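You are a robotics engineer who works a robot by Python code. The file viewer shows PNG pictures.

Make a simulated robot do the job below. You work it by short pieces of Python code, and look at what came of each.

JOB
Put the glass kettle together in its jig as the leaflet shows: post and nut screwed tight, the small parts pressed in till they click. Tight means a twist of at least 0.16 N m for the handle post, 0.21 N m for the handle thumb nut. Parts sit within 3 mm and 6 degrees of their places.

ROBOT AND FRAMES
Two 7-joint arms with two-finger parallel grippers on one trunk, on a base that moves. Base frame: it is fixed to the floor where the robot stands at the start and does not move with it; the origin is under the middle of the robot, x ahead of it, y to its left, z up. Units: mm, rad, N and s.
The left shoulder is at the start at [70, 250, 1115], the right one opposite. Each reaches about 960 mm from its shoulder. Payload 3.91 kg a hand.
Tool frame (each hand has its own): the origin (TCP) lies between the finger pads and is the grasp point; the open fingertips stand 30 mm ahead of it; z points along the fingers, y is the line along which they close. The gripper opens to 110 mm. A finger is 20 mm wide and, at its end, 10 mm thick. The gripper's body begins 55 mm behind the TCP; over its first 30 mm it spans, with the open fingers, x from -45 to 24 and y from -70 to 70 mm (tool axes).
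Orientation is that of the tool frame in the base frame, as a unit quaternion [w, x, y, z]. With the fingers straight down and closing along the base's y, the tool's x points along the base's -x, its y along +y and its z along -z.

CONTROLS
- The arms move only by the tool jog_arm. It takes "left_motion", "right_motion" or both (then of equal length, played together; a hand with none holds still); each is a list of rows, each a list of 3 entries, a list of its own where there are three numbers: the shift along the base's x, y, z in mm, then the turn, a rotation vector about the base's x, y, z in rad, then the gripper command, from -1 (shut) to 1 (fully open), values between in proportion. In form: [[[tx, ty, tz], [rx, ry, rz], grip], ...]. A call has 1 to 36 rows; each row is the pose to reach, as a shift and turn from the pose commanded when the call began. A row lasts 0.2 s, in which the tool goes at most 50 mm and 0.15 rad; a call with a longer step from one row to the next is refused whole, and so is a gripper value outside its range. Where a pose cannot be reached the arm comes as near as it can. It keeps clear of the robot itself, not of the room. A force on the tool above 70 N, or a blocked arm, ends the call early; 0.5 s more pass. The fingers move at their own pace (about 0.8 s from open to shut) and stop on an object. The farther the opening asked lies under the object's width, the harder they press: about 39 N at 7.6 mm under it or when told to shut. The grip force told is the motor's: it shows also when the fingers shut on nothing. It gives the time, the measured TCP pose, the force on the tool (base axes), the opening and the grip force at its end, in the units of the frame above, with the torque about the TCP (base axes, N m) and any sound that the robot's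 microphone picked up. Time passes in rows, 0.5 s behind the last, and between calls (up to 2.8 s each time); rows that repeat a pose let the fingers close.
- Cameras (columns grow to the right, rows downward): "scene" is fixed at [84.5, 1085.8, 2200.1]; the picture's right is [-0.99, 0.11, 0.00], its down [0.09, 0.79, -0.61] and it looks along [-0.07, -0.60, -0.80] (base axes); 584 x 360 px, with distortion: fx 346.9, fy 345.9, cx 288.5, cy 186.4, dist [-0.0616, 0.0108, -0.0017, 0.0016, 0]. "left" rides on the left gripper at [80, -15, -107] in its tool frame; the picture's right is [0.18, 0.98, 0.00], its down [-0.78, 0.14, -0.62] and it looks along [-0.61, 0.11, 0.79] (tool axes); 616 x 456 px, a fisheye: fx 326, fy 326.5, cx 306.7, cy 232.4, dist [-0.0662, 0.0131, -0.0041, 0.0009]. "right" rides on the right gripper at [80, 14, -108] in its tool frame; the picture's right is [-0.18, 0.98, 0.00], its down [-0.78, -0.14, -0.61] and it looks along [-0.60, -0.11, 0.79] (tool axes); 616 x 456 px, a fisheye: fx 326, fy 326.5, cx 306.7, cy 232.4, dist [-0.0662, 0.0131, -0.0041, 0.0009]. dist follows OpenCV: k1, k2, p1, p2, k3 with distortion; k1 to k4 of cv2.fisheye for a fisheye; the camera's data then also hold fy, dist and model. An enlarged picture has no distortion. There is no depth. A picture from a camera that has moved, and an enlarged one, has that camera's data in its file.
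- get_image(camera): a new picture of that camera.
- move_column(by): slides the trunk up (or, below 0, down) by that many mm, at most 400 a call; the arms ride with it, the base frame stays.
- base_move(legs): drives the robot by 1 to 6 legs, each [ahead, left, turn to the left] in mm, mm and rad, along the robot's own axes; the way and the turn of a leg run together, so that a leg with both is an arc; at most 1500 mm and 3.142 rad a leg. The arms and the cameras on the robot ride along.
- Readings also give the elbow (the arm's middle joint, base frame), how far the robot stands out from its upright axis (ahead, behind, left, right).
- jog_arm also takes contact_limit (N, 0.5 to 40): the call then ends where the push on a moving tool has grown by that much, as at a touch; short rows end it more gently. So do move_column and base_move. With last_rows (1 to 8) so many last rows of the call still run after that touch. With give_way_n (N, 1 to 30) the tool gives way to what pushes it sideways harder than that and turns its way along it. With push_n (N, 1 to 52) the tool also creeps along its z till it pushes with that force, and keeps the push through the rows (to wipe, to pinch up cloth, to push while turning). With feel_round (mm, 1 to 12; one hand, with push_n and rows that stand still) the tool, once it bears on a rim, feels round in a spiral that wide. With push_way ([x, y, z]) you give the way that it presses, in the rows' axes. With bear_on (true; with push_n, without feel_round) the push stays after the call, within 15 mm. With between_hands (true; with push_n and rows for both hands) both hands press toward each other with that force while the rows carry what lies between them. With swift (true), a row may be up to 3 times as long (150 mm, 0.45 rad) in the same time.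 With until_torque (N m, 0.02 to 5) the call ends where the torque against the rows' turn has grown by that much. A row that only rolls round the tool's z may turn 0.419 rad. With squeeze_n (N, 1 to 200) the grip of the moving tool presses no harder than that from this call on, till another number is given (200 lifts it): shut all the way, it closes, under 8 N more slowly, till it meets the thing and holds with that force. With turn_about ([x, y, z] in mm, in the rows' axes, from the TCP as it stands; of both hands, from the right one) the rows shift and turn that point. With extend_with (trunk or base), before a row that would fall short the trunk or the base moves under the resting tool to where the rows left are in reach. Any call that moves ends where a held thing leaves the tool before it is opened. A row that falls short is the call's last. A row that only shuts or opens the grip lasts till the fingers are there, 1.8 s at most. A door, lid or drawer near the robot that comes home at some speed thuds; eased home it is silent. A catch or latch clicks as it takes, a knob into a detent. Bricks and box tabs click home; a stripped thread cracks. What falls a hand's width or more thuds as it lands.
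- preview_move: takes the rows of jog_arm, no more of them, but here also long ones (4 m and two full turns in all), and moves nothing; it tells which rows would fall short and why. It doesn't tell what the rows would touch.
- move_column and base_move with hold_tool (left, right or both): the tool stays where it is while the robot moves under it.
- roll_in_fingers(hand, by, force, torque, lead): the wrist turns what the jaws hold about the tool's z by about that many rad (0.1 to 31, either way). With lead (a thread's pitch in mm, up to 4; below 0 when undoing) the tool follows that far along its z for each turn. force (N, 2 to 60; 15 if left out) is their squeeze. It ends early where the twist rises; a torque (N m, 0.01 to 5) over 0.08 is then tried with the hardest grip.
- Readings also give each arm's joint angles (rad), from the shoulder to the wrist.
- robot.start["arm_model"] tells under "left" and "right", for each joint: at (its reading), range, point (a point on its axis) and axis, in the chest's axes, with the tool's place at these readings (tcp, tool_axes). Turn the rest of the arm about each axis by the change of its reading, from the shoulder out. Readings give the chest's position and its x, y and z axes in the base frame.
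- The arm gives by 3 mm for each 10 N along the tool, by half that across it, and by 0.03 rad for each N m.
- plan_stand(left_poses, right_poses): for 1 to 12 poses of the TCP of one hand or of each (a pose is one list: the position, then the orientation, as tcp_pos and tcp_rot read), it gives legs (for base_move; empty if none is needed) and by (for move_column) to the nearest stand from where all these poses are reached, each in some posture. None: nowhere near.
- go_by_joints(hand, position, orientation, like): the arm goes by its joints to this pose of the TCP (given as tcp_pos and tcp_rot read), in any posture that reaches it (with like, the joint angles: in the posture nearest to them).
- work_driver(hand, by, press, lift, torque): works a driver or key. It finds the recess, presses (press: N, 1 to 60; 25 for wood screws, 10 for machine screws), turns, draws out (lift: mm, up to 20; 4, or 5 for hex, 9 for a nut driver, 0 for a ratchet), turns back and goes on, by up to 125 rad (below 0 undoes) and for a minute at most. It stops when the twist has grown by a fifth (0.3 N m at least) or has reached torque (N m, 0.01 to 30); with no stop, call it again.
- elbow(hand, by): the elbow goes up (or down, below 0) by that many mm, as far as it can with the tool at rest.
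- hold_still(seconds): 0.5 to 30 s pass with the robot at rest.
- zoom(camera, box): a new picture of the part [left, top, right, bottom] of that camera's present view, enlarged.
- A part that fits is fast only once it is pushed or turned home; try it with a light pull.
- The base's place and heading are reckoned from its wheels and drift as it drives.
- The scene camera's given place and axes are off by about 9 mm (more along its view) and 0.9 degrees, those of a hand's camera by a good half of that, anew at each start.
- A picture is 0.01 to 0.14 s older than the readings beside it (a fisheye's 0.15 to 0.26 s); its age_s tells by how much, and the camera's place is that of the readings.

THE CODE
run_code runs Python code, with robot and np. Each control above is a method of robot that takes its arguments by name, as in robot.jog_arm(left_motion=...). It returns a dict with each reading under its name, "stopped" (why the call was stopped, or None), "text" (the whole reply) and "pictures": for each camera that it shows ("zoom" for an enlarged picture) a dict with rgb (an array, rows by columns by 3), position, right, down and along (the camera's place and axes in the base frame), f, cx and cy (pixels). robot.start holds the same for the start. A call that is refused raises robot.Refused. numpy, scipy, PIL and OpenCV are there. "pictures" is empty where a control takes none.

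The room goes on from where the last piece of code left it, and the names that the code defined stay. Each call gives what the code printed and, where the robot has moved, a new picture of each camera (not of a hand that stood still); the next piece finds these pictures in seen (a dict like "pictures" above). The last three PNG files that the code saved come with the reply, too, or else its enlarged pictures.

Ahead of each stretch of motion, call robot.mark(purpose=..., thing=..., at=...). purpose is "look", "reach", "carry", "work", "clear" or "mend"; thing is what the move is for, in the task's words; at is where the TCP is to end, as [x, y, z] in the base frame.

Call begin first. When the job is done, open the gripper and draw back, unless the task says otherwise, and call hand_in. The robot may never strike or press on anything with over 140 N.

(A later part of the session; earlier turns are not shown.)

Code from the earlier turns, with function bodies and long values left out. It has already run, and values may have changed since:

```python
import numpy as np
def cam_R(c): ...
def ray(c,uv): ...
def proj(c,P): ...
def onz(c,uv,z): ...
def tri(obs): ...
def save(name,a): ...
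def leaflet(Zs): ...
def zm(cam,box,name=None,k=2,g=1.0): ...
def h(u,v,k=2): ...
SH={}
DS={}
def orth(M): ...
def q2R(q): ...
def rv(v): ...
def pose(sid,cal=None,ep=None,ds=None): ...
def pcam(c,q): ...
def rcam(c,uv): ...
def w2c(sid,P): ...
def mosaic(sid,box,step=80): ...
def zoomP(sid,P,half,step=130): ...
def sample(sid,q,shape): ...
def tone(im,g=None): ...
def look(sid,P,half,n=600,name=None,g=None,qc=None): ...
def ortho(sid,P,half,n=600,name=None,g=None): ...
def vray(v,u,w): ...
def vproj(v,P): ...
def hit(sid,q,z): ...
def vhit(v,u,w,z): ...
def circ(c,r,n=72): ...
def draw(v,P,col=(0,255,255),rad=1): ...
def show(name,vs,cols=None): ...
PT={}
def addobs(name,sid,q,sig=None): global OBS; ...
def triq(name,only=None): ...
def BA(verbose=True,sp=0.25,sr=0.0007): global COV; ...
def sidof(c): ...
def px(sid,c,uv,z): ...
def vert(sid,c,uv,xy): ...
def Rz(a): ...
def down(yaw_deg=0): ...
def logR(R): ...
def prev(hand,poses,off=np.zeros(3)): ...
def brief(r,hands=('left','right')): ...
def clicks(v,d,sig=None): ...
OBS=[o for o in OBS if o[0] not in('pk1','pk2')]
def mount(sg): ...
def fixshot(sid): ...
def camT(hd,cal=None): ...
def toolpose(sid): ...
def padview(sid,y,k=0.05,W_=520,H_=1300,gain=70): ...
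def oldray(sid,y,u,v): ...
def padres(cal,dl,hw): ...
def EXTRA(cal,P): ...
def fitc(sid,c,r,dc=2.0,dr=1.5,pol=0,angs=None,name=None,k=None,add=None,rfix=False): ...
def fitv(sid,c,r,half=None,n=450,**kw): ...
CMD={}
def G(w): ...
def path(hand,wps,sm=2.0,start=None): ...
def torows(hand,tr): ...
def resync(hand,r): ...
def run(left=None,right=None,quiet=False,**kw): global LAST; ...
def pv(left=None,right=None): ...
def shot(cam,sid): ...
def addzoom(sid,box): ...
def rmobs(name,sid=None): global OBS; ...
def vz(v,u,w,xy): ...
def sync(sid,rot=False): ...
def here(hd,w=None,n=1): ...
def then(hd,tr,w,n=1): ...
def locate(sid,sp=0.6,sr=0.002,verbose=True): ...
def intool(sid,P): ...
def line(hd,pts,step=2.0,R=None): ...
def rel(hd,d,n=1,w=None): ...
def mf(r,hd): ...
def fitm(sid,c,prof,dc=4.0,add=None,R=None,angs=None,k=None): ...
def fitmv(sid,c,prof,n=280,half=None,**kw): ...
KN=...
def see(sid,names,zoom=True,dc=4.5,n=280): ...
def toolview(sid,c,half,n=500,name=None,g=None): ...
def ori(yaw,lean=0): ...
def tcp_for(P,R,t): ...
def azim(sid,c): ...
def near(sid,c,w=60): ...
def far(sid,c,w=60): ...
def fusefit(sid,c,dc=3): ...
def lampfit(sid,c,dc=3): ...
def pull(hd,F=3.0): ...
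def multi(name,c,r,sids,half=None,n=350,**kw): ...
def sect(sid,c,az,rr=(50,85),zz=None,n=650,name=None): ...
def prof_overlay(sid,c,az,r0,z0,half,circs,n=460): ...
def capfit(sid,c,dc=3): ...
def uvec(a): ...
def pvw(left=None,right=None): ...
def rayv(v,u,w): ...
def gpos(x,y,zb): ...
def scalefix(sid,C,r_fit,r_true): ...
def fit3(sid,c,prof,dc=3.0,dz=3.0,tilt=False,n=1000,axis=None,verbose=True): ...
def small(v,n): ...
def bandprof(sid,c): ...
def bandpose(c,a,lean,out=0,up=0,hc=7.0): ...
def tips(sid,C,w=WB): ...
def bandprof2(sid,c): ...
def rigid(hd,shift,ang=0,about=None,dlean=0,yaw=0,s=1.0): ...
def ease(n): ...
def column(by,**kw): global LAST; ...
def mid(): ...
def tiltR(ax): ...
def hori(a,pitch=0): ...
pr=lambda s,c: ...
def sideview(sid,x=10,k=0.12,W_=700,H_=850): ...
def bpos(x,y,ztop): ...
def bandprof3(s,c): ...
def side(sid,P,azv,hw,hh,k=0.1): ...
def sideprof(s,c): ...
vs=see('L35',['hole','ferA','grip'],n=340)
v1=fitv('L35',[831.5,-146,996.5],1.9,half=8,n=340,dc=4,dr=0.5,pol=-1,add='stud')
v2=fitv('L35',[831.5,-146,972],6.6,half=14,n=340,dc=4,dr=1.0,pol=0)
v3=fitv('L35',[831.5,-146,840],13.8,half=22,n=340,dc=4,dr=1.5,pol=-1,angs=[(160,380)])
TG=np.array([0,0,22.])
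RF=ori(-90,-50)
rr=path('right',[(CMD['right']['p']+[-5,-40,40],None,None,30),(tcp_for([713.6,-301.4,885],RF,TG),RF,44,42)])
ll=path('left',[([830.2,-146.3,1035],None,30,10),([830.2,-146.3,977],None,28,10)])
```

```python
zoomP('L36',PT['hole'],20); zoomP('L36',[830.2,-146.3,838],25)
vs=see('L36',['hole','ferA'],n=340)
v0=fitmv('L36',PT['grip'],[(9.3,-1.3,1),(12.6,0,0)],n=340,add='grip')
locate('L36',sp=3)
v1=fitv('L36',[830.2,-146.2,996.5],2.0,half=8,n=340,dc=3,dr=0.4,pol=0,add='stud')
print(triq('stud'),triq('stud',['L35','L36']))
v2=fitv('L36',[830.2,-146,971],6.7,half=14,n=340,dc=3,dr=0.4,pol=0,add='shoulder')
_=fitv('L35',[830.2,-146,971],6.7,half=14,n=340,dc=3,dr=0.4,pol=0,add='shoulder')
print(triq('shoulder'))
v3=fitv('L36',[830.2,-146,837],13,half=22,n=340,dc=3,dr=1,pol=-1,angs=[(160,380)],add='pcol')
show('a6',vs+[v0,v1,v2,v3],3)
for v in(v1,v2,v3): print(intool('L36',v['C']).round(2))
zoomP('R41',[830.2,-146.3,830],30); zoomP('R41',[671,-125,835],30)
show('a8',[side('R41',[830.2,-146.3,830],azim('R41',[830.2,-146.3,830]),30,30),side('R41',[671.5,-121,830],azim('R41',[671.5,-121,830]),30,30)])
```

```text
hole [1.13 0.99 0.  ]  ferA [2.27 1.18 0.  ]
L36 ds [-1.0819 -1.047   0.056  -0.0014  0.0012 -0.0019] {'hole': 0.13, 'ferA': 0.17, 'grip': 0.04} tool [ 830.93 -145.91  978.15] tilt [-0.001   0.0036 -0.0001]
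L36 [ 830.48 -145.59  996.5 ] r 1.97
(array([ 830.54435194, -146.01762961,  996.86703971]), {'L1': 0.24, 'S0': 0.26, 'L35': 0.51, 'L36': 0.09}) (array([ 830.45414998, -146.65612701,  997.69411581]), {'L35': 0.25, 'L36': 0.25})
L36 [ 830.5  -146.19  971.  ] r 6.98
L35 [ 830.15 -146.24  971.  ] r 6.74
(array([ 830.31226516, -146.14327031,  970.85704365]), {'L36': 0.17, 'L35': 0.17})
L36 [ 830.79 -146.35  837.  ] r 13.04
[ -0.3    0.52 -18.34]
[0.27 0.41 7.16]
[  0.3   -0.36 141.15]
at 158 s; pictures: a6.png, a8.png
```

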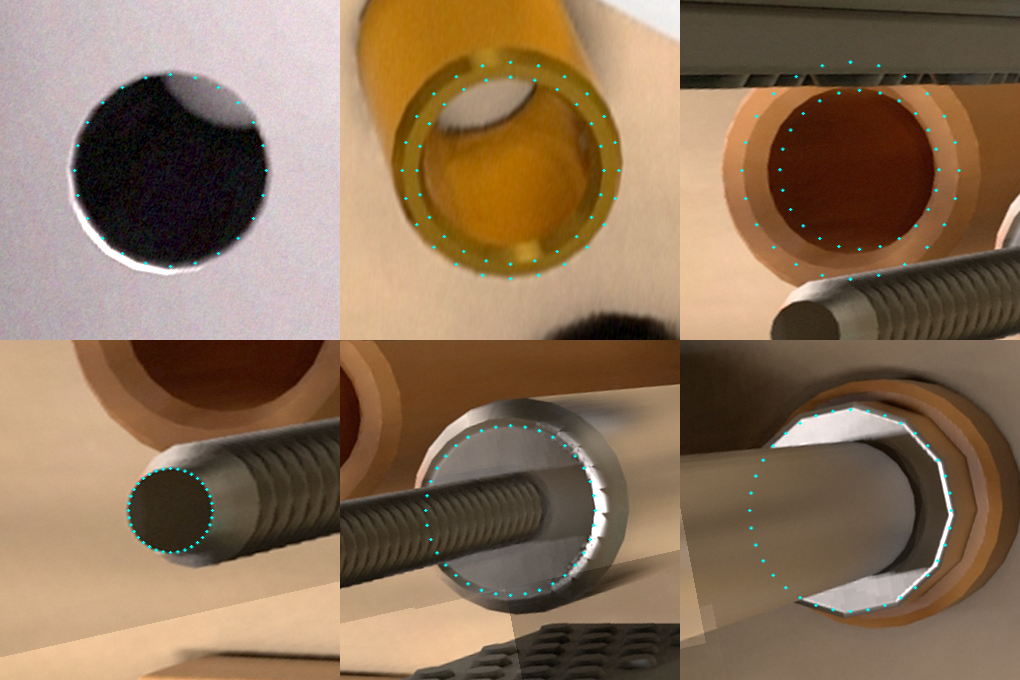

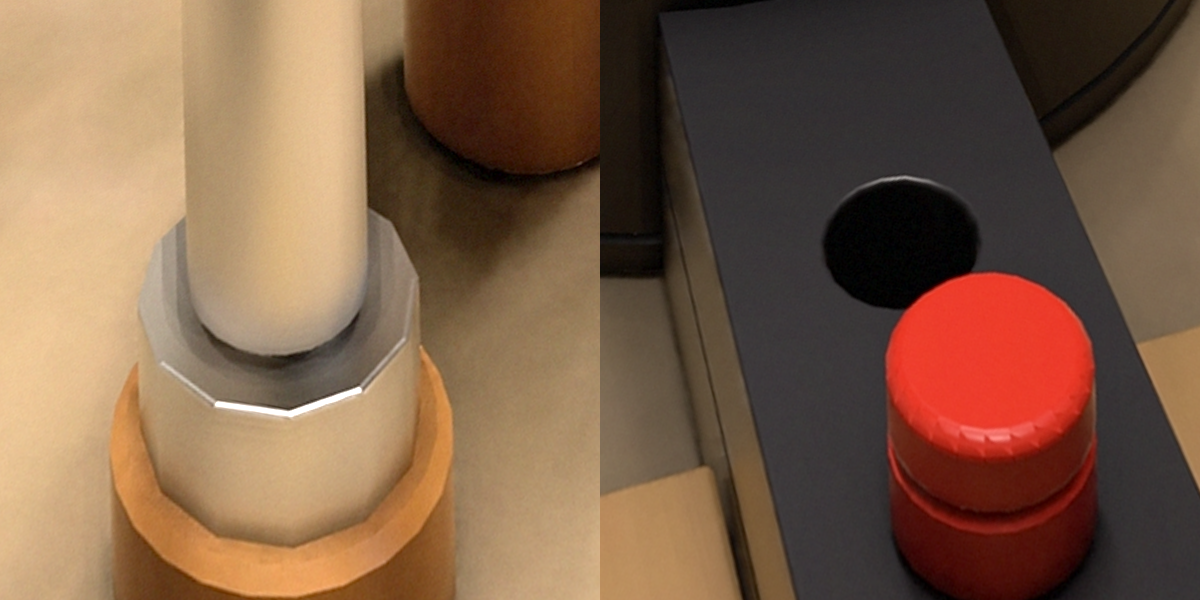

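```python
print(sync('L36'))
r=run(left=here('left',0),squeeze_n=200)
robot.mark(purpose="carry",thing="handle post",at=[671.5,-121.1,1016])
p0=CMD['left']['p'].copy()
ll=path('left',[(p0+[0,0,34],None,None,9),([700,-125,1022],None,None,36),([671.5,-121.1,1016],None,None,12)])
if pv(left=ll) and r['left_grip_width']>14:
    r=run(left=ll); print(r['left_joint angles'])
    shot('right','R42'); shot('left','L37')
    zoomP('L37',[671.5,-121.1,850],30); zoomP('R42',[671.5,-121.1,850],35)
    show('a7',[look('L37',[671.5,-121.1,850],35,700),side('R42',[671.5,-121.1,855],azim('R42',[671.5,-121,830]),35,35)])
```

```text
[0.73 0.39 1.15]
left rows 1 meas-cmd [0.7 1.  0.3] [0.     0.     0.0042]
t=158.4 stopped=None
 left p=[ 831.6 -144.9  978.5] F=[ 0.5  0.2 -0.3] M=[-0.03 -0.05  0.02] w=16.9 gf=38.7
  >> left joints allow a turn about the tool's z of: [2.443, -3.491]
preview 12 rows: every row is in reach
left rows 12 meas-cmd [ 0.2  0.2 -1.7] [0.0042 0.0042 0.0028]
t=161.1 stopped=None
 left p=[ 671.7 -120.9 1014.3] F=[-0.4  0.5 -1.2] M=[-0.01  0.02 -0.02] w=16.9 gf=38.9
  >> left joints allow a turn about the tool's z of: [2.967, -2.967]
[1.635, 0.056, -1.56, 1.611, -1.504, 1.583, -0.012]
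at 161 s; pictures: scene, left, a7.png
```

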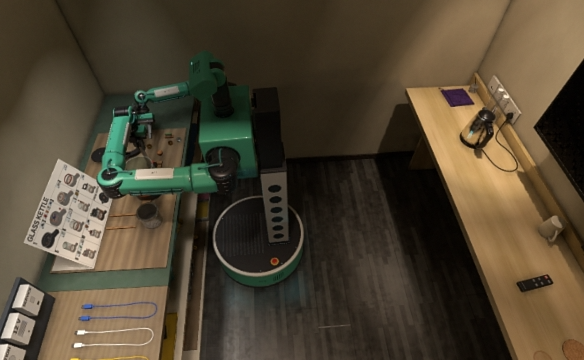

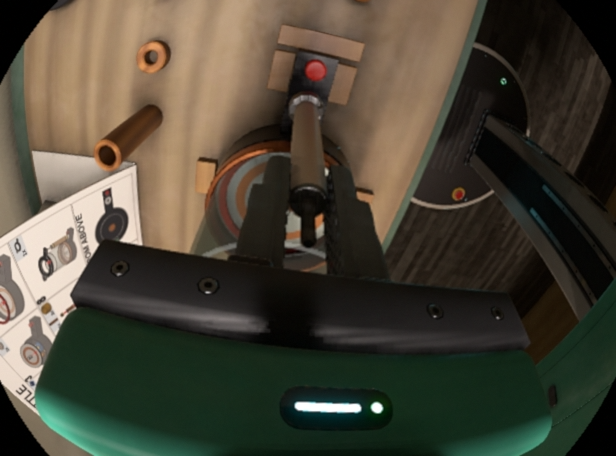

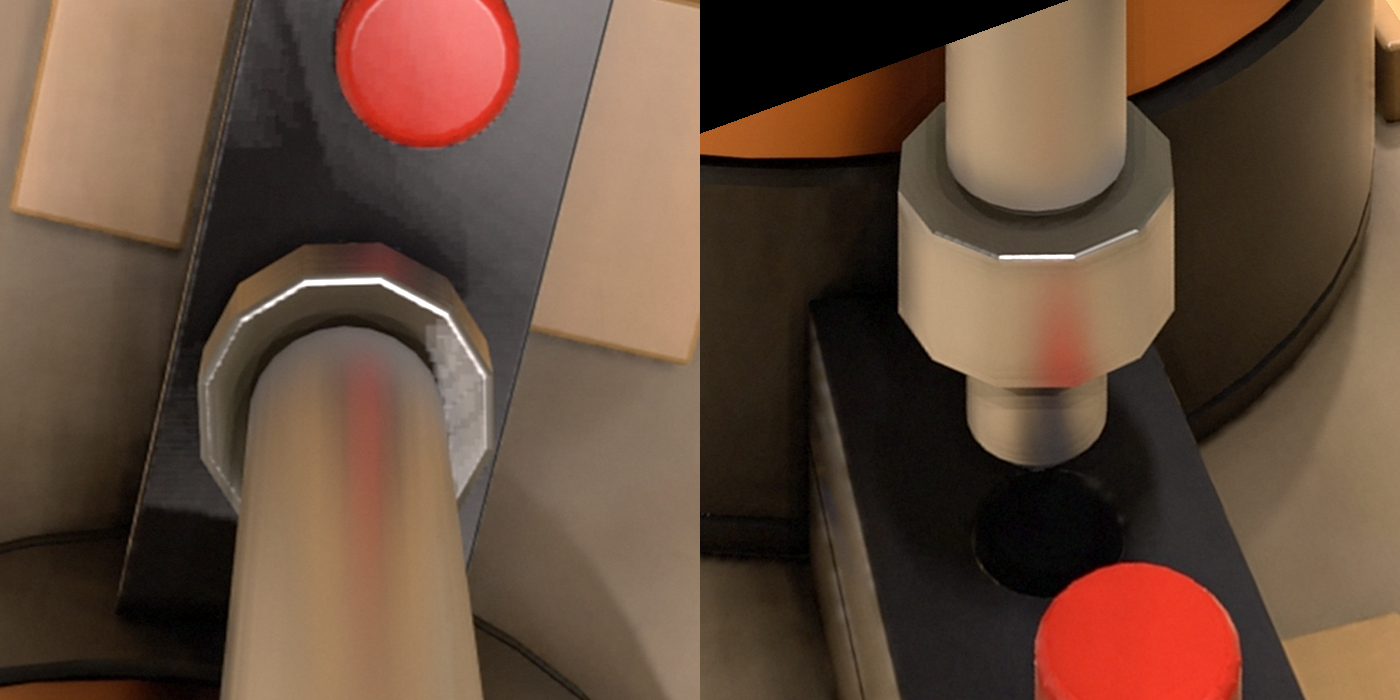

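```python
# cap in L35/L36 relative to the hole
for s in('L35','L36'):
    zoomP(s,[670.3,-151.1,852.6],14)
vv=[fitv(s,[670.3,-151.1,852.6],8.0,half=13,n=300,dc=2,dr=0.4,pol=0,add='capS') for s in('L35','L36')]
zoomP('R42',PT['knob'],22); zoomP('R42',PT['ferB'],20); zoomP('R42',PT['ferA'],20)
w=see('R42',['hole','ferA','ferB'],n=300)
locate('R42',sp=3)
vv.append(fitv('R42',[670.3,-151.1,852.6],8.0,half=13,n=300,dc=2,dr=0.4,pol=0,add='capS'))
print(triq('capS'))
show('a6',vv+w,3)
```

```text
zoom pose differs 167.35773062514923
zoom pose differs 165.44355532930254
L35 [ 670.   -151.33  852.6 ] r 8.15
L36 [ 670.86 -150.69  852.6 ] r 8.21
  hole [ 0.87 -1.4   0.  ]  ferA [ 1.41 -0.45  0.  ]  ferB [ 1.32 -0.19  0.  ]
R42 ds [-1.2608 -0.1669  0.5819  0.0012 -0.0001 -0.0022] {'hole': 0.19, 'ferA': 0.1, 'ferB': 0.17} tool [ 711.46 -317.75  899.92] tilt [ 0.0037 -0.0032 -0.002 ]
R42 [ 670.26 -151.82  852.6 ] r 8.35
(array([ 669.88130775, -150.77295085,  851.69315029]), {'L35': 0.51, 'L36': 0.45, 'R42': 0.09})
at 161 s; pictures: a6.png
```

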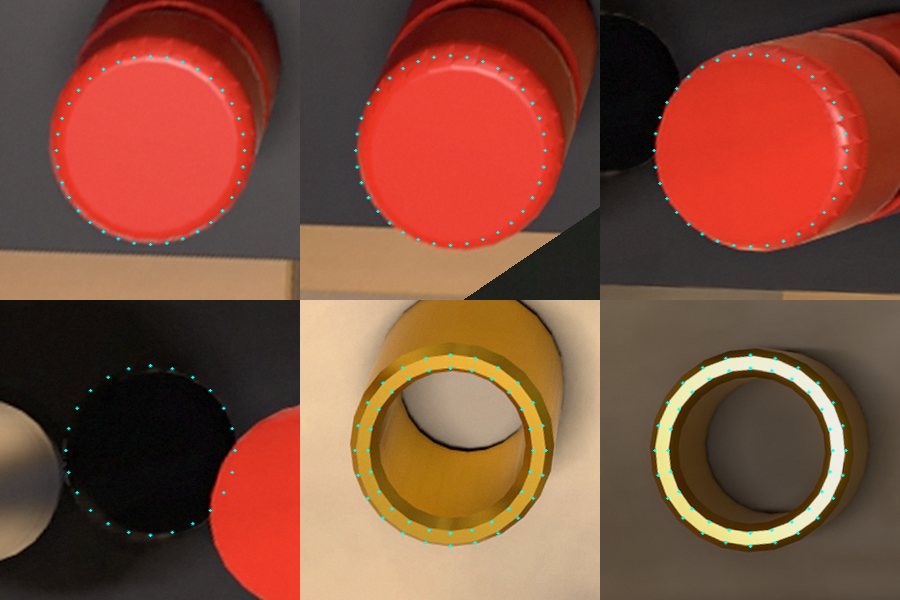

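```python
OBS=[o for o in OBS if o[0]!='capS']
PT['capS']=np.array([670.25,-151.1,852.4]); KN['capS']=[(7.75,0,0),(9,-1.2,0)]
zoomP('L37',PT['capS'],14); zoomP('L37',PT['grip'],20)
w=see('L37',['capS'],n=340)
w.append(fitmv('L37',PT['grip'],[(10.6,0,0),(12.9,0,0)],n=340,add='grip'))
locate('L37',sp=3)
pt,Rt=toolpose('L37')
zc=(pt+Rt@[0.3,0,141.15])[2]
v3=fitv('L37',[671,-121,zc],13,half=18,n=340,dc=3,dr=0.5,pol=0,angs=[(160,380)],add='pcol2')
print(intool('L37',v3['C']))
_=fitv('R42',[671,-121,zc],13,half=18,n=340,dc=3,dr=0.5,pol=0,angs=[(140,400)],add='pcol2')
print(triq('pcol2'))
show('a6',w+[v3,_],4)
```

```text
capS [-0.43 -0.57  0.  ]
L37 ds [ 0.6039  0.1644  0.4638  0.0005  0.0007 -0.0026] {'capS': 0.15, 'grip': 0.16} tool [ 672.95 -120.6  1015.48] tilt [ 0.0014  0.0046 -0.0011]
L37 [ 672.43 -121.29  874.33] r 12.81
[  0.88146269  -0.137683   141.14855849]
R42 [ 672.16 -120.06  874.33] r 13.59
(array([ 672.50457205, -121.59277282,  875.35516813]), {'L37': 0.01, 'R42': 0.01})
at 161 s; pictures: a6.png
```

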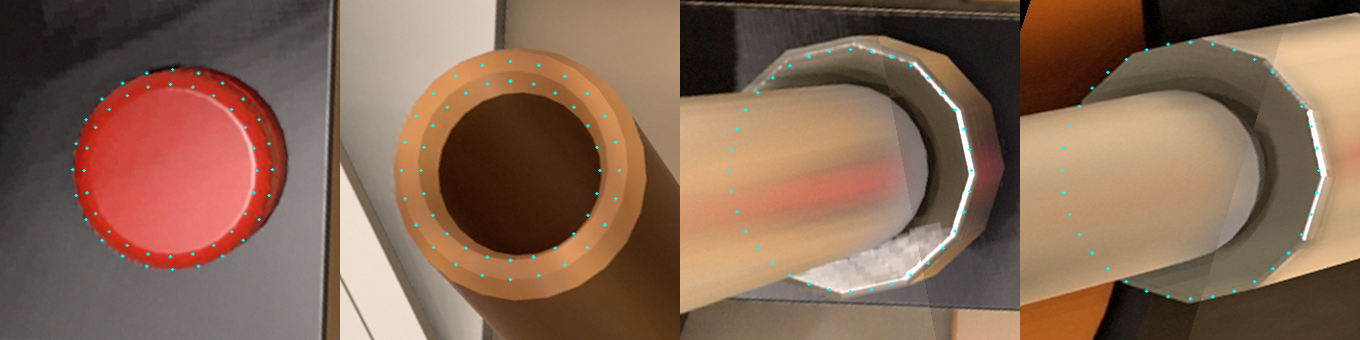

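```python
robot.mark(purpose="carry",thing="handle post",at=[671.5,-121.1,994])
p0=CMD['left']['p'].copy()
show('a8',[side('R42',[672.4,-121.3,852],azim('R42',[671.5,-121,830])+180,12,12,0.04)])
d=np.array([-1.0,0.3,0])
ll=line('left',[p0+d+[0,0,-5],p0+d+[0,0,-26]],2.0)
r=run(left=ll,contact_limit=4)
shot('right','R43'); shot('left','L38'); zoomP('R43',[671.5,-121.1,850],30)
show('a7',[side('R43',[671.5,-121.1,850],azim('R43',[671.5,-121,830])+180,30,30)])
```

```text
left rows 14 meas-cmd [ 1.3 -0.5 13.3] [ 0.0014 -0.0014  0.    ]
t=163.4 stopped=stopped in row 9 (left hand): the force on the tool changed by as much as was asked; the commanded pose now lies on the row's line, as far along as the tool got
 left p=[ 671.8 -121.3 1003.3] F=[-0.2  0.6 -1.7] M=[-0.01 -0.01 -0.01] w=16.9 gf=38.5
  >> left joints allow a turn about the tool's z of: [2.967, -2.967] | stopped in row 9 (left hand): the force on the tool changed by as much as was asked; the commanded pose now lies on the row's line, as far along as the tool got
at 163 s; pictures: scene, left, a8.png, a7.png
```

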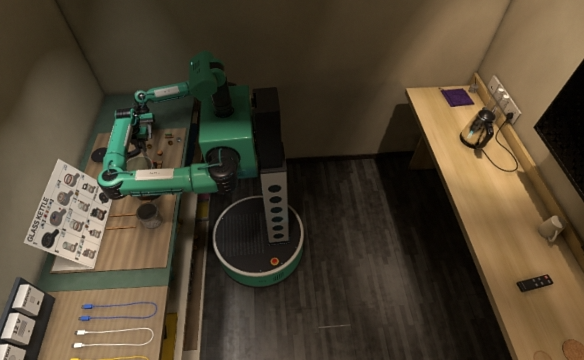

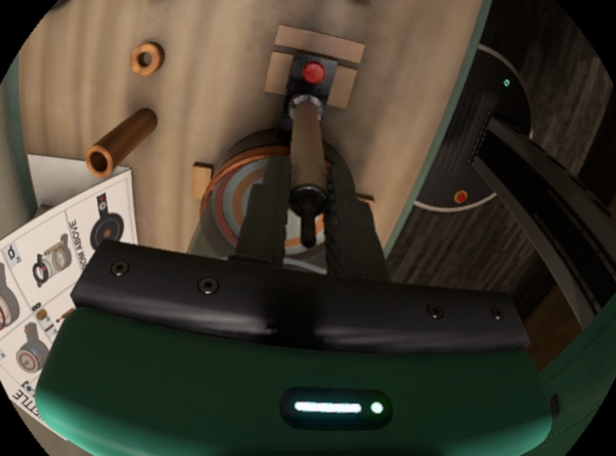

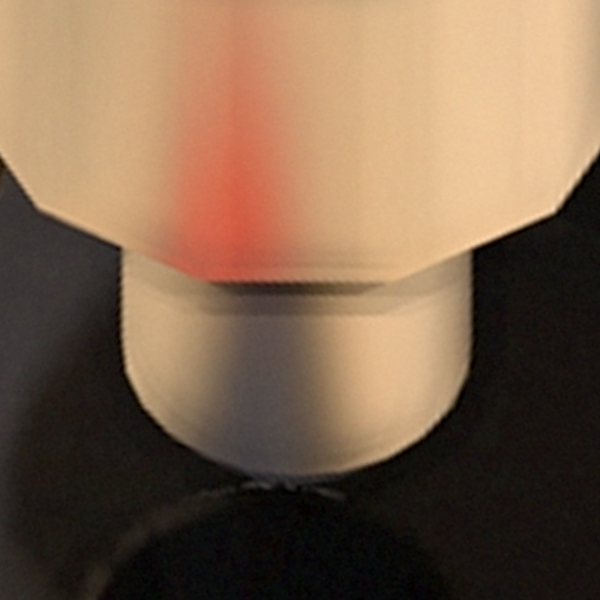

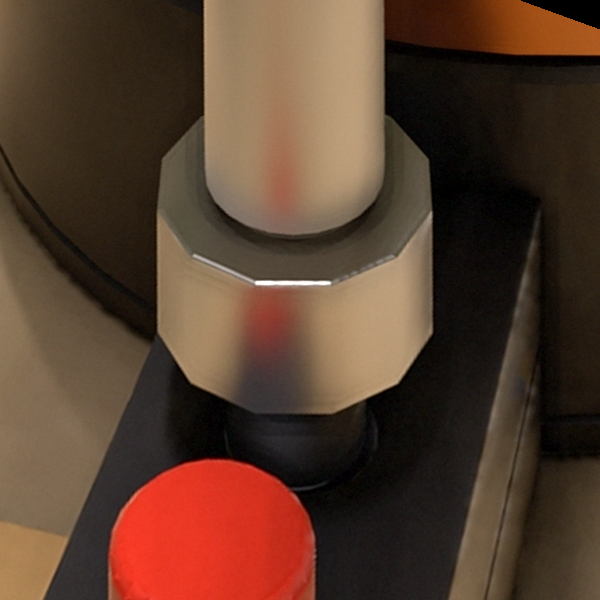

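```python
DS['R43']=DS['R42']+np.r_[SH['R42']['p']-SH['R43']['p'],logR(SH['R42']['R']@SH['R43']['R'].T)]
print(np.round(SH['R42']['p']-SH['R43']['p'],2))
zoomP('L38',PT['capS'],14); zoomP('L38',PT['grip'],20); zoomP('L38',[671.5,-121,862],20)
w=see('L38',['capS'],n=340)
w.append(fitmv('L38',PT['grip'],[(10.6,0,0),(12.9,0,0)],n=340,add='grip'))
locate('L38',sp=3)
pt,Rt=toolpose('L38')
zc=(pt+Rt@[0.3,0,140.2])[2]
v3=fitv('L38',[671.5,-121,zc],13,half=18,n=340,dc=3,dr=0.5,pol=0,angs=[(160,380)],add='pcol3')
print(intool('L38',v3['C']))
_=fitv('R43',[671.5,-121,zc],13,half=18,n=340,dc=3,dr=0.5,pol=0,angs=[(140,400)],add='pcol3')
print(triq('pcol3'))
show('a6',w+[v3,_],4)
v=ortho('R43',[671.5,-121.1,838.2],12,700,g=0.5); draw(v,circ([671.5,-121.1,838.2],7.65,36))
v2=ortho('R42',[671.5,-121.1,838.2],12,700,g=0.5); draw(v2,circ([671.5,-121.1,838.2],7.65,36))
show('a8',[v,v2])
```

```text
[ 0.1  -0.01 -0.1 ]
  capS [ 1.77 -0.47  0.  ]
L38 ds [-1.5526  0.1799 -0.2415  0.0006  0.0011 -0.0028] {'capS': 0.16, 'grip': 0.17} tool [ 669.9  -120.91 1003.19] tilt [ 0.0005 -0.0014 -0.0015]
L38 [ 670.52 -121.31  862.99] r 12.76
[  0.66748085  -0.22800314 140.19993721]
R43 [ 670.52 -121.63  862.99] r 13.59
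(array([ 670.46282252, -121.23640558,  862.71428229]), {'L38': 0.04, 'R43': 0.04})
at 163 s; pictures: a6.png, a8.png
```

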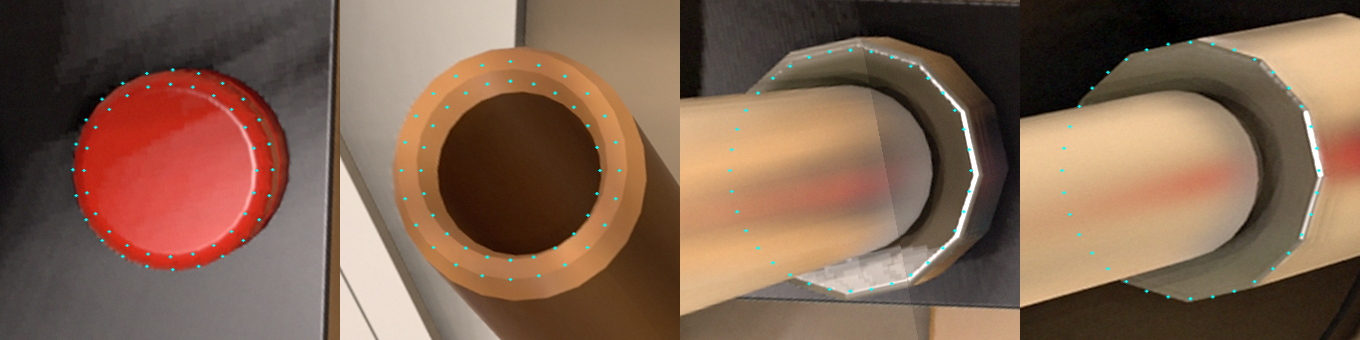

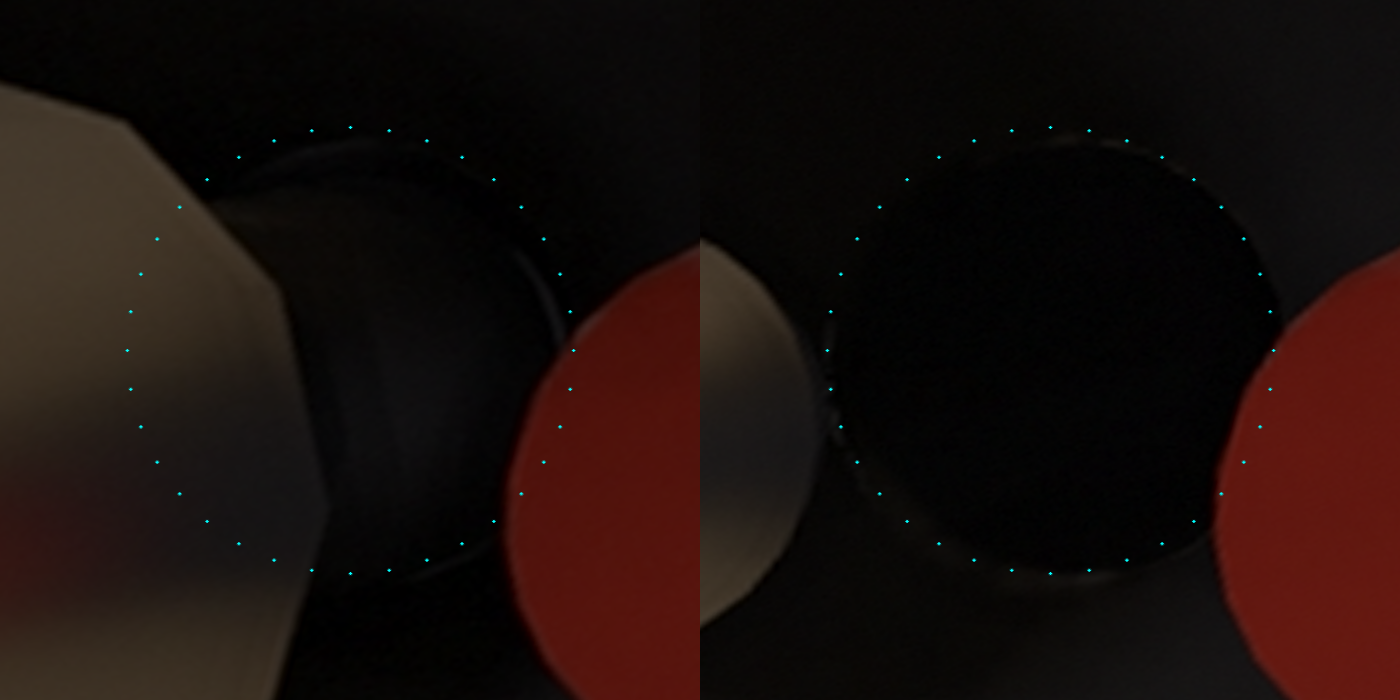

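```python
p0=CMD['left']['p'].copy()
d=np.array([0.9,0.0,0])
ll=line('left',[p0+d+[0,0,0.0]],1.0)+[(p0+d,CMD['left']['R'],-1.0)]+[(p0+d+[0,0,-z],CMD['left']['R'],-1.0) for z in np.arange(1.5,14,1.5)]
r=run(left=ll,contact_limit=6)
shot('right','R44'); shot('left','L39'); zoomP('R44',[671.5,-121.1,850],30)
DS['R44']=DS['R42']+np.r_[SH['R42']['p']-SH['R44']['p'],logR(SH['R42']['R']@SH['R44']['R'].T)]
show('a7',[side('R44',[671.5,-121.1,850],azim('R44',[671.5,-121,830])+180,30,30),side('R43',[671.5,-121.1,850],azim('R44',[671.5,-121,830])+180,30,30)])
```

```text
left rows 11 meas-cmd [-0.2 -0.2  5.2] [0.0028 0.0057 0.0028]
t=166.1 stopped=stopped in row 11 (left hand): the force on the tool changed by as much as was asked; the commanded pose now lies on the row's line, as far along as the tool got
 left p=[ 672.5 -121.5  995. ] F=[ 0.   0.2 -0.7] M=[ 0.   -0.07  0.02] w=16.9 gf=38.5
  >> left joints allow a turn about the tool's z of: [2.967, -2.967] | stopped in row 11 (left hand): the force on the tool changed by as much as was asked; the commanded pose now lies on the row's line, as far along as the tool got
at 166 s; pictures: scene, left, a7.png
```

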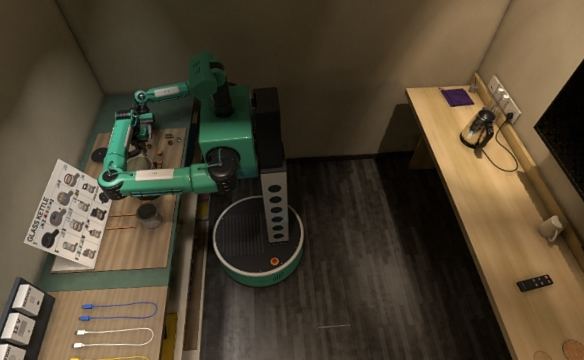

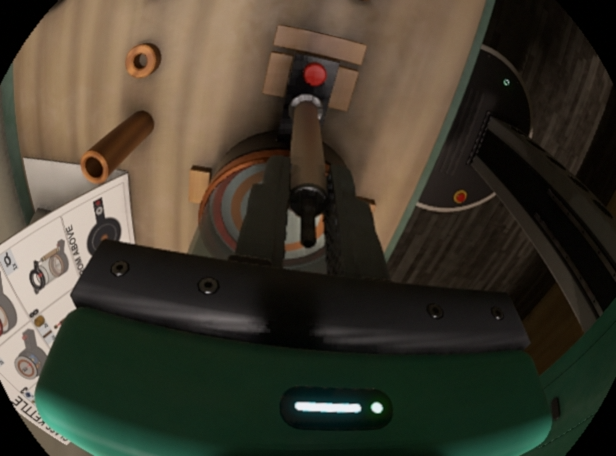

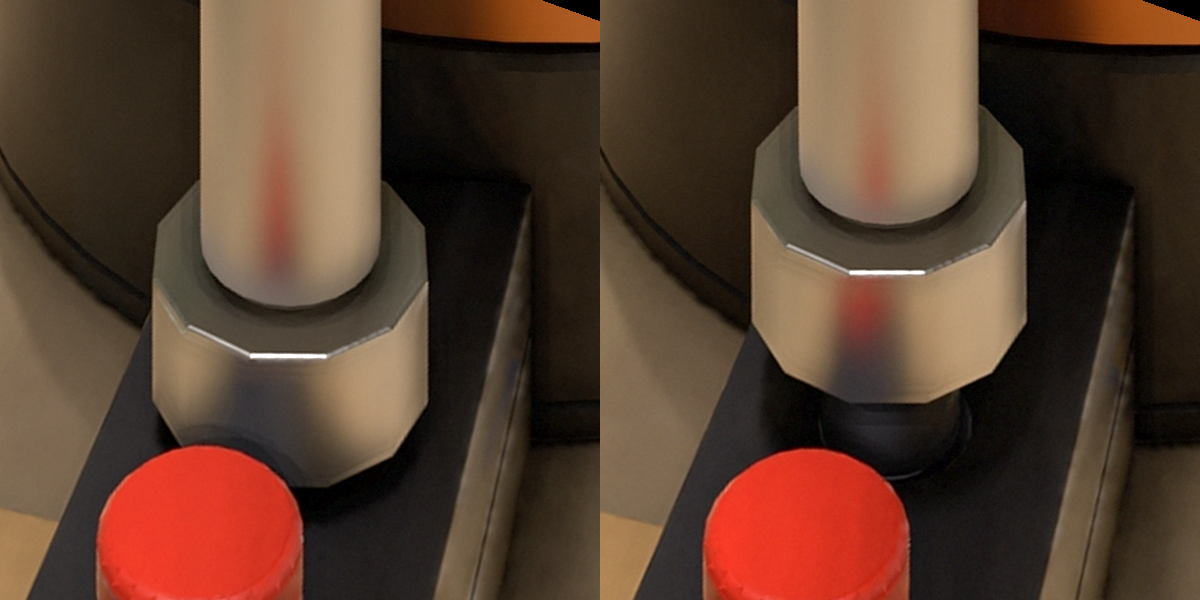

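```python
robot.mark(purpose="work",thing="handle post",at=[671.5,-121.1,991])
rows=[[[0,0,0],[0,0,0],-1]]+[[[0,0,0],[0,0,-a],-1] for a in (0.15,0.4,0.7,1.0,1.3,1.6,1.9,2.2,2.45,2.6)]
r=robot.jog_arm(left_motion=rows,push_n=5,until_torque=0.25); LAST=r; brief(r); resync('left',r); print(r['left_joint angles'])
shot('right','R45'); zoomP('R45',[671.5,-121.1,850],30)
DS['R45']=DS['R42']+np.r_[SH['R42']['p']-SH['R45']['p'],logR(SH['R42']['R']@SH['R45']['R'].T)]
show('a7',[side('R45',[671.5,-121.1,850],azim('R44',[671.5,-121,830])+180,30,30),side('R44',[671.5,-121.1,850],azim('R44',[671.5,-121,830])+180,30,30)])
```

```text
t=168.8 stopped=None
 left p=[ 672.6 -122.3  995.7] F=[ 2.3 -5.6  4.6] M=[-0.18  0.05  0.03] w=16.9 gf=39.1
 right p=[ 712.2 -318.6  899.7] F=[0.2 0.  0.8] M=[-0.02  0.01 -0.02] w=43.3 gf=0.0
  >> left joints allow a turn about the tool's z of: [0.349, -5.585]
[1.588, 0.056, -1.562, 1.618, -1.56, 1.574, -2.608]
at 169 s; pictures: scene, left, a7.png
```

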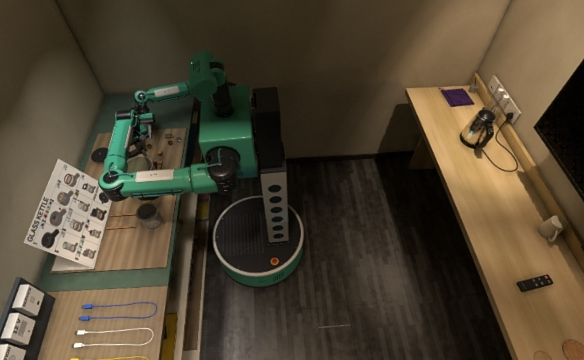

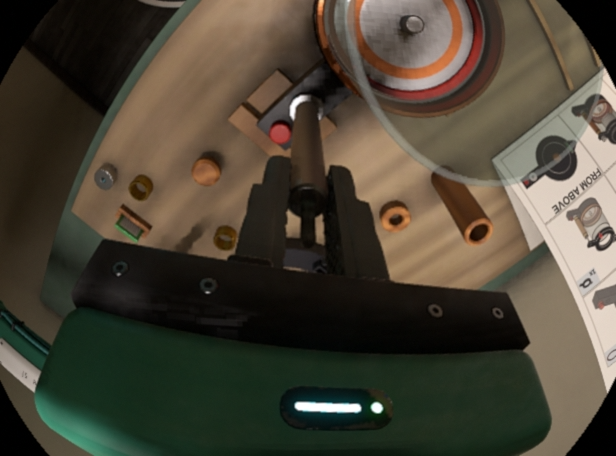

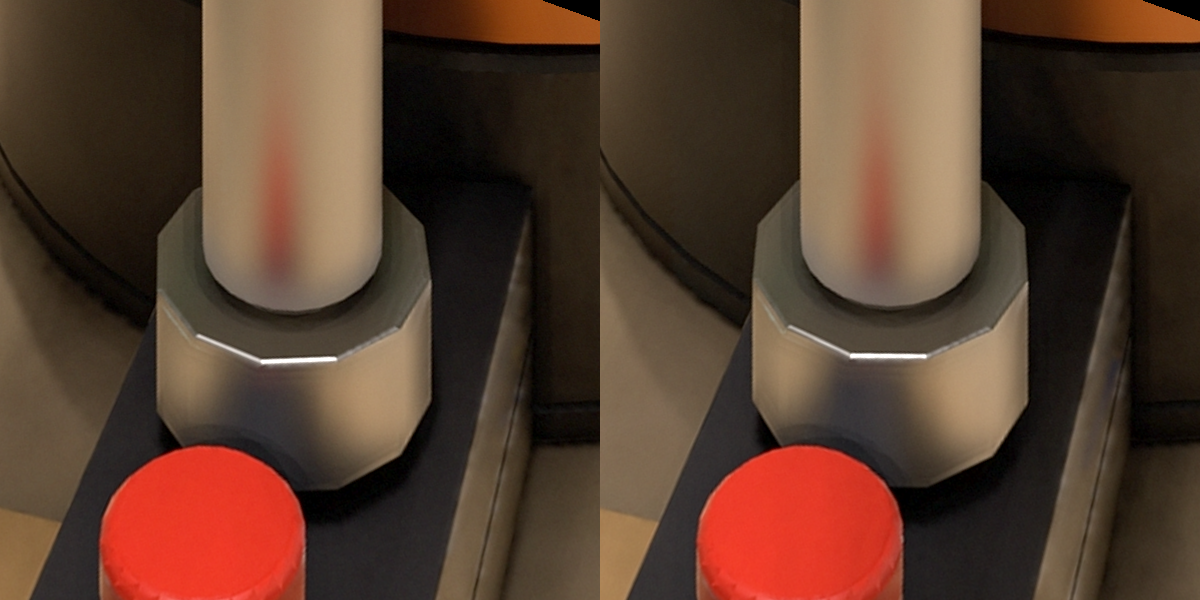

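```python
shot('left','L40')
zoomP('L40',PT['capS'],14); zoomP('L40',PT['grip'],20); zoomP('L40',[671.5,-121,855],20); zoomP('L40',PT['ferA'],20); zoomP('L40',[671.5,-121,1000],22)
w=see('L40',['capS','ferA','ferB'],n=340)
w.append(fitmv('L40',PT['grip'],[(10.6,0,0),(12.9,0,0)],n=340,add='grip'))
locate('L40',sp=3)
pt,Rt=toolpose('L40')
zc=(pt+Rt@[0.3,0,140.2])[2]
v3=fitv('L40',[671.5,-121,zc],12.8,half=18,n=340,dc=3,dr=0.5,pol=0,angs=near('L40',[671.5,-121,zc],110),add='pcol4')
print(intool('L40',v3['C']))
zs=(pt+Rt@[0.3,0,7.2])[2]
v4=fitv('L40',[671.5,-121,zs],6.9,half=14,n=340,dc=3,dr=0.3,pol=0); print(intool('L40',v4['C']))
zs=(pt+Rt@[0.3,0,-18.8])[2]
v5=fitv('L40',[671.5,-121,zs],2,half=8,n=340,dc=3,dr=0.3,pol=0); print(intool('L40',v5['C']))
_=fitv('R45',[671.5,-121,zc],13,half=18,n=340,dc=3,dr=0.5,pol=0,angs=[(140,400)],add='pcol4')
print(triq('pcol4'))
show('a6',w+[v3,_,v4,v5],4)
```

```text
capS [ 0.76 -1.31  0.  ]  ferA [-4.72  0.92  0.  ]  ferB [-3.88 -3.06  0.  ]
L40 ds [-0.9169  0.5369 -2.7368 -0.0046  0.0005  0.0201] {'capS': 0.94, 'ferA': 1.09, 'ferB': 0.91, 'grip': 0.09} tool [ 673.34 -121.23  993.86] tilt [-0.002   0.0018  0.018 ]
L40 [ 672.8  -121.44  853.66] r 13.02
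[  0.83331159  -0.23317683 140.19779034]
L40 [ 672.4  -121.91  986.65] r 7.04
[-0.03891728 -1.14034621  7.20447121]
L40 [ 673.11 -120.55 1012.65] r 1.96
[  0.59904114   0.12381027 -18.80184492]
R45 [ 670.46 -119.85  853.66] r 13.59
(array([ 671.67719669, -121.35682895,  855.1178851 ]), {'L40': 0.85, 'R45': 0.85})
at 169 s; pictures: a6.png
```

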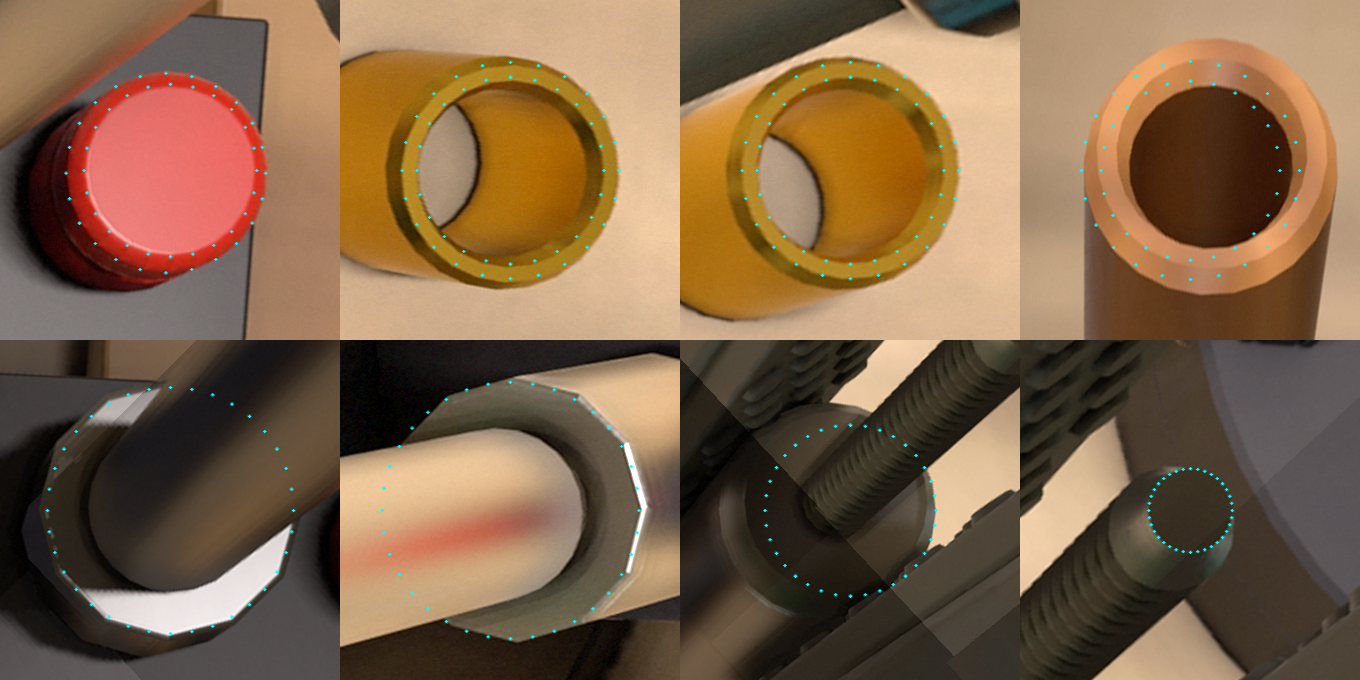

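```python
OBS=[o for o in OBS if o[1]!='L40']; DS.pop('L40',None)
r=robot.jog_arm(left_motion=[[[0.1,-0.5,0],[0,0,0],-1]]); brief(r,['left'])
r=robot.roll_in_fingers(hand='left',by=28,force=15,torque=0.25,lead=1.25); LAST=r; print(r['text']); resync('left',r)
shot('right','R46'); zoomP('R46',[671.5,-121.1,850],30)
DS['R46']=DS['R42']+np.r_[SH['R42']['p']-SH['R46']['p'],logR(SH['R42']['R']@SH['R46']['R'].T)]
show('a7',[side('R46',[671.5,-121.1,850],azim('R44',[671.5,-121,830])+180,30,30),side('R45',[671.5,-121.1,850],azim('R44',[671.5,-121,830])+180,30,30)])
```

```text
t=169.2 stopped=None
 left p=[ 672.6 -122.3  995.7] F=[ 1.1 -4.7  4.2] M=[-0.15  0.12  0.01] w=16.9 gf=39.2
  >> left joints allow a turn about the tool's z of: [0.349, -5.585]
t: 230.7
left_tcp_pos: [673.0, -121.0, 992.3]
left_tcp_rot: [0.004, 0.498, 0.867, -0.003]
left_contact_force: [-0.1, 0.0, 0.4]
left_mean force: [-0.05, -0.22, -0.1]
left_moment: [0.02, 0.0, 0.0]
left_grip_width: 28.3
left_grip_force: 0.0
left_joint angles: [1.578, 0.058, -1.557, 1.62, -1.574, 1.573, -2.623]
left_elbow: [639.8, 251.5, 1181.3]
right_tcp_pos: [712.2, -318.2, 899.9]
right_tcp_rot: [-0.299, 0.641, 0.64, 0.3]
right_contact_force: [-0.2, 0.7, -0.1]
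right_mean force: [-0.04, 0.14, -0.08]
right_moment: [-0.03, -0.03, -0.01]
right_grip_width: 43.3
right_grip_force: 0.1
right_joint angles: [0.464, 0.991, -0.459, 1.721, -1.262, 1.377, -1.215]
right_elbow: [361.0, -581.5, 979.9]
trunk travel left (down, up): [-612.0, 328.0]
robot x, y, heading: [172.5, 0.0, -0.004]
stands out: [596.0, 290.0, 317.0, 665.0]
chest position: [177.9, -4.2, 1176.3]
chest axes: [[1.0, -0.0011, -0.0037], [0.0011, 1.0, 0.0019], [0.0037, -0.0019, 1.0]]
fingers rolled: 18.85
strokes: 7
at 231 s; pictures: scene, left, a7.png
```

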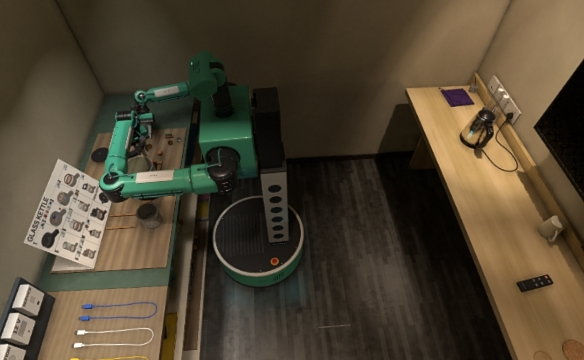

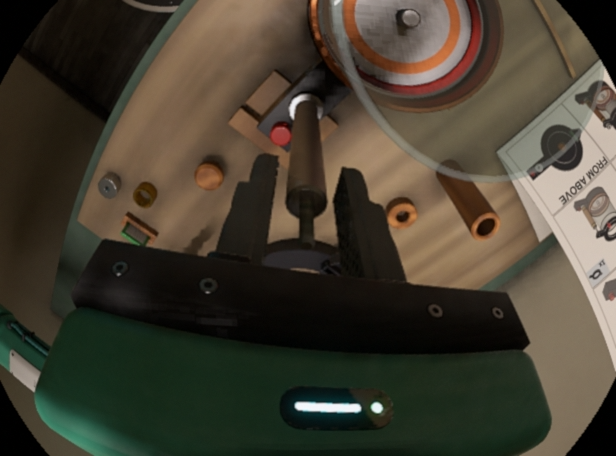

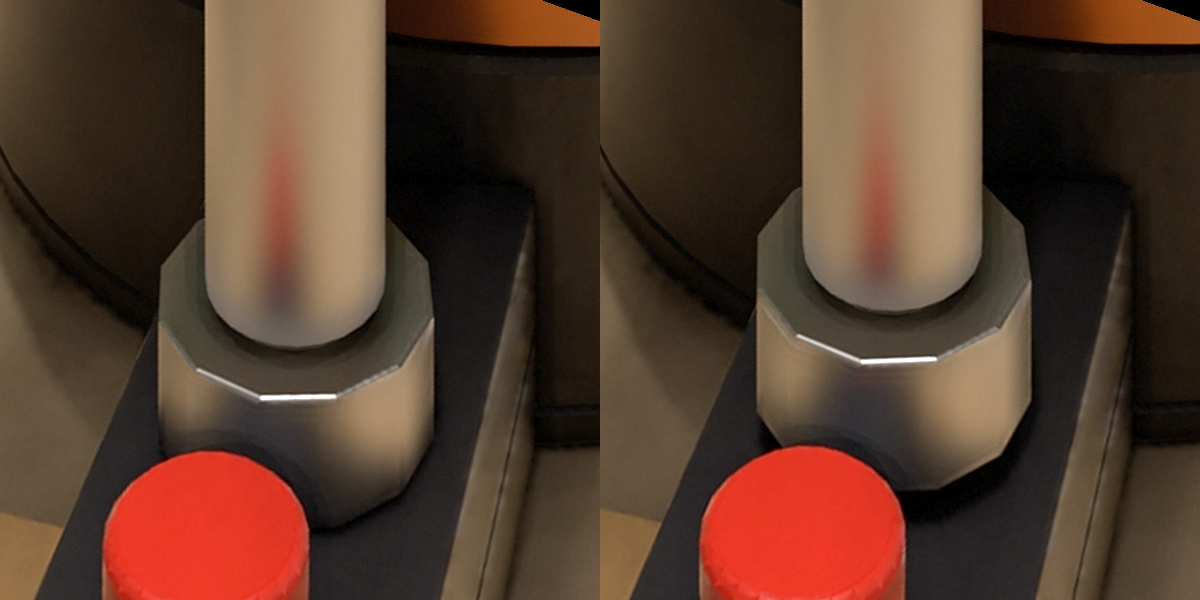

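```python
print(r['stopped'])
r=robot.roll_in_fingers(hand='left',by=9,force=15,torque=0.25,lead=1.25); LAST=r; brief(r,['left']); print(r['left_joint angles']); resync('left',r)
shot('right','R47'); zoomP('R47',[671.5,-121.1,850],30)
DS['R47']=DS['R42']+np.r_[SH['R42']['p']-SH['R47']['p'],logR(SH['R42']['R']@SH['R47']['R'].T)]
show('a7',[side('R47',[671.5,-121.1,850],azim('R44',[671.5,-121,830])+180,30,30),side('R46',[671.5,-121.1,850],azim('R44',[671.5,-121,830])+180,30,30)])
```

```text
None
t=269.8 stopped=the twist at the wrist rose to the torque asked for
 left p=[ 672.9 -121.   992.5] F=[-0.6 -0.5  0.9] M=[-0.02 -0.04  0.03] w=28.1 gf=0.0
  >> fingers rolled: 4.555 | strokes: 5 | stopped: the twist at the wrist rose to the torque asked for
[1.578, 0.051, -1.559, 1.613, -1.571, 1.587, -0.949]
at 270 s; pictures: scene, left, a7.png
```

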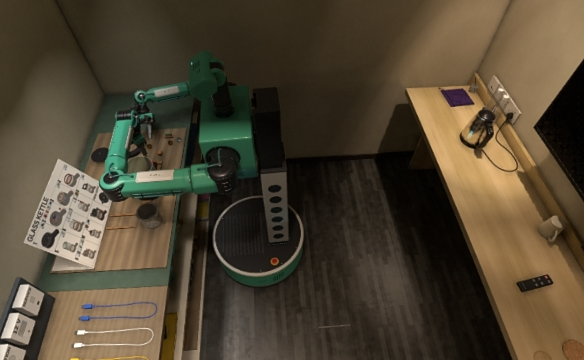

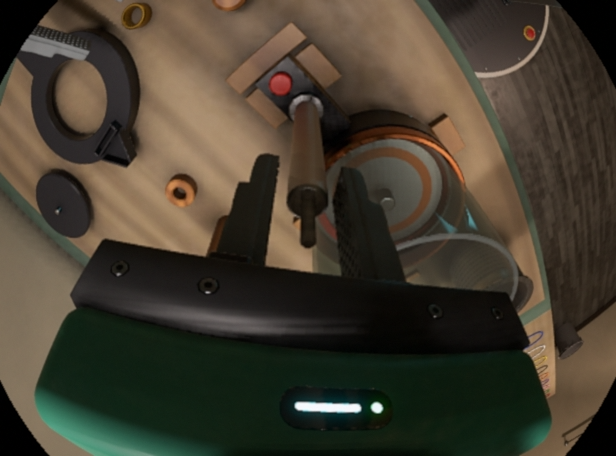

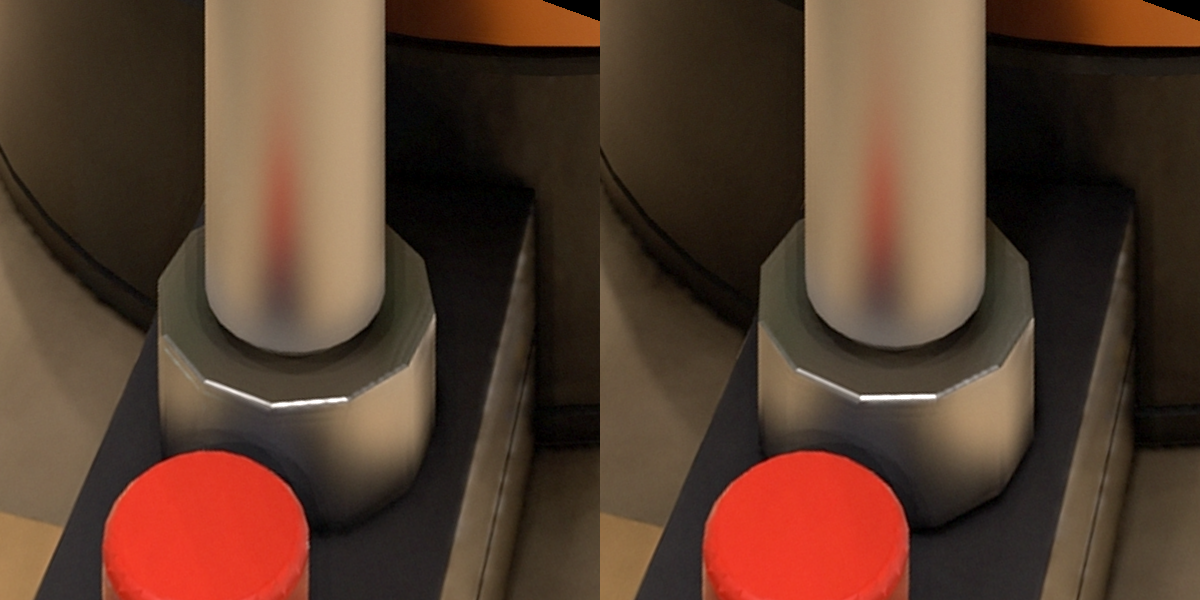

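```python
shot('left','L41')
zoomP('R47',[830,-290,828],95); zoomP('R47',[976,-269,828],55); zoomP('R47',PT['ferB'],20); zoomP('R47',PT['ferA'],20); zoomP('R47',PT['nut'],20); zoomP('R47',PT['knob'],20)
zoomP('L41',[830,-300,828],110); zoomP('L41',PT['capS'],14); zoomP('L41',[671.5,-121,1000],22); zoomP('L41',PT['ferB'],20); zoomP('L41',[830.5,-146.3,822],20)
show('a7',[ortho('R47',[830,-310,828],130,700,g=1.6),ortho('L41',[830,-310,828],130,700,g=1.6)])
```

```text
at 270 s; pictures: a7.png
```

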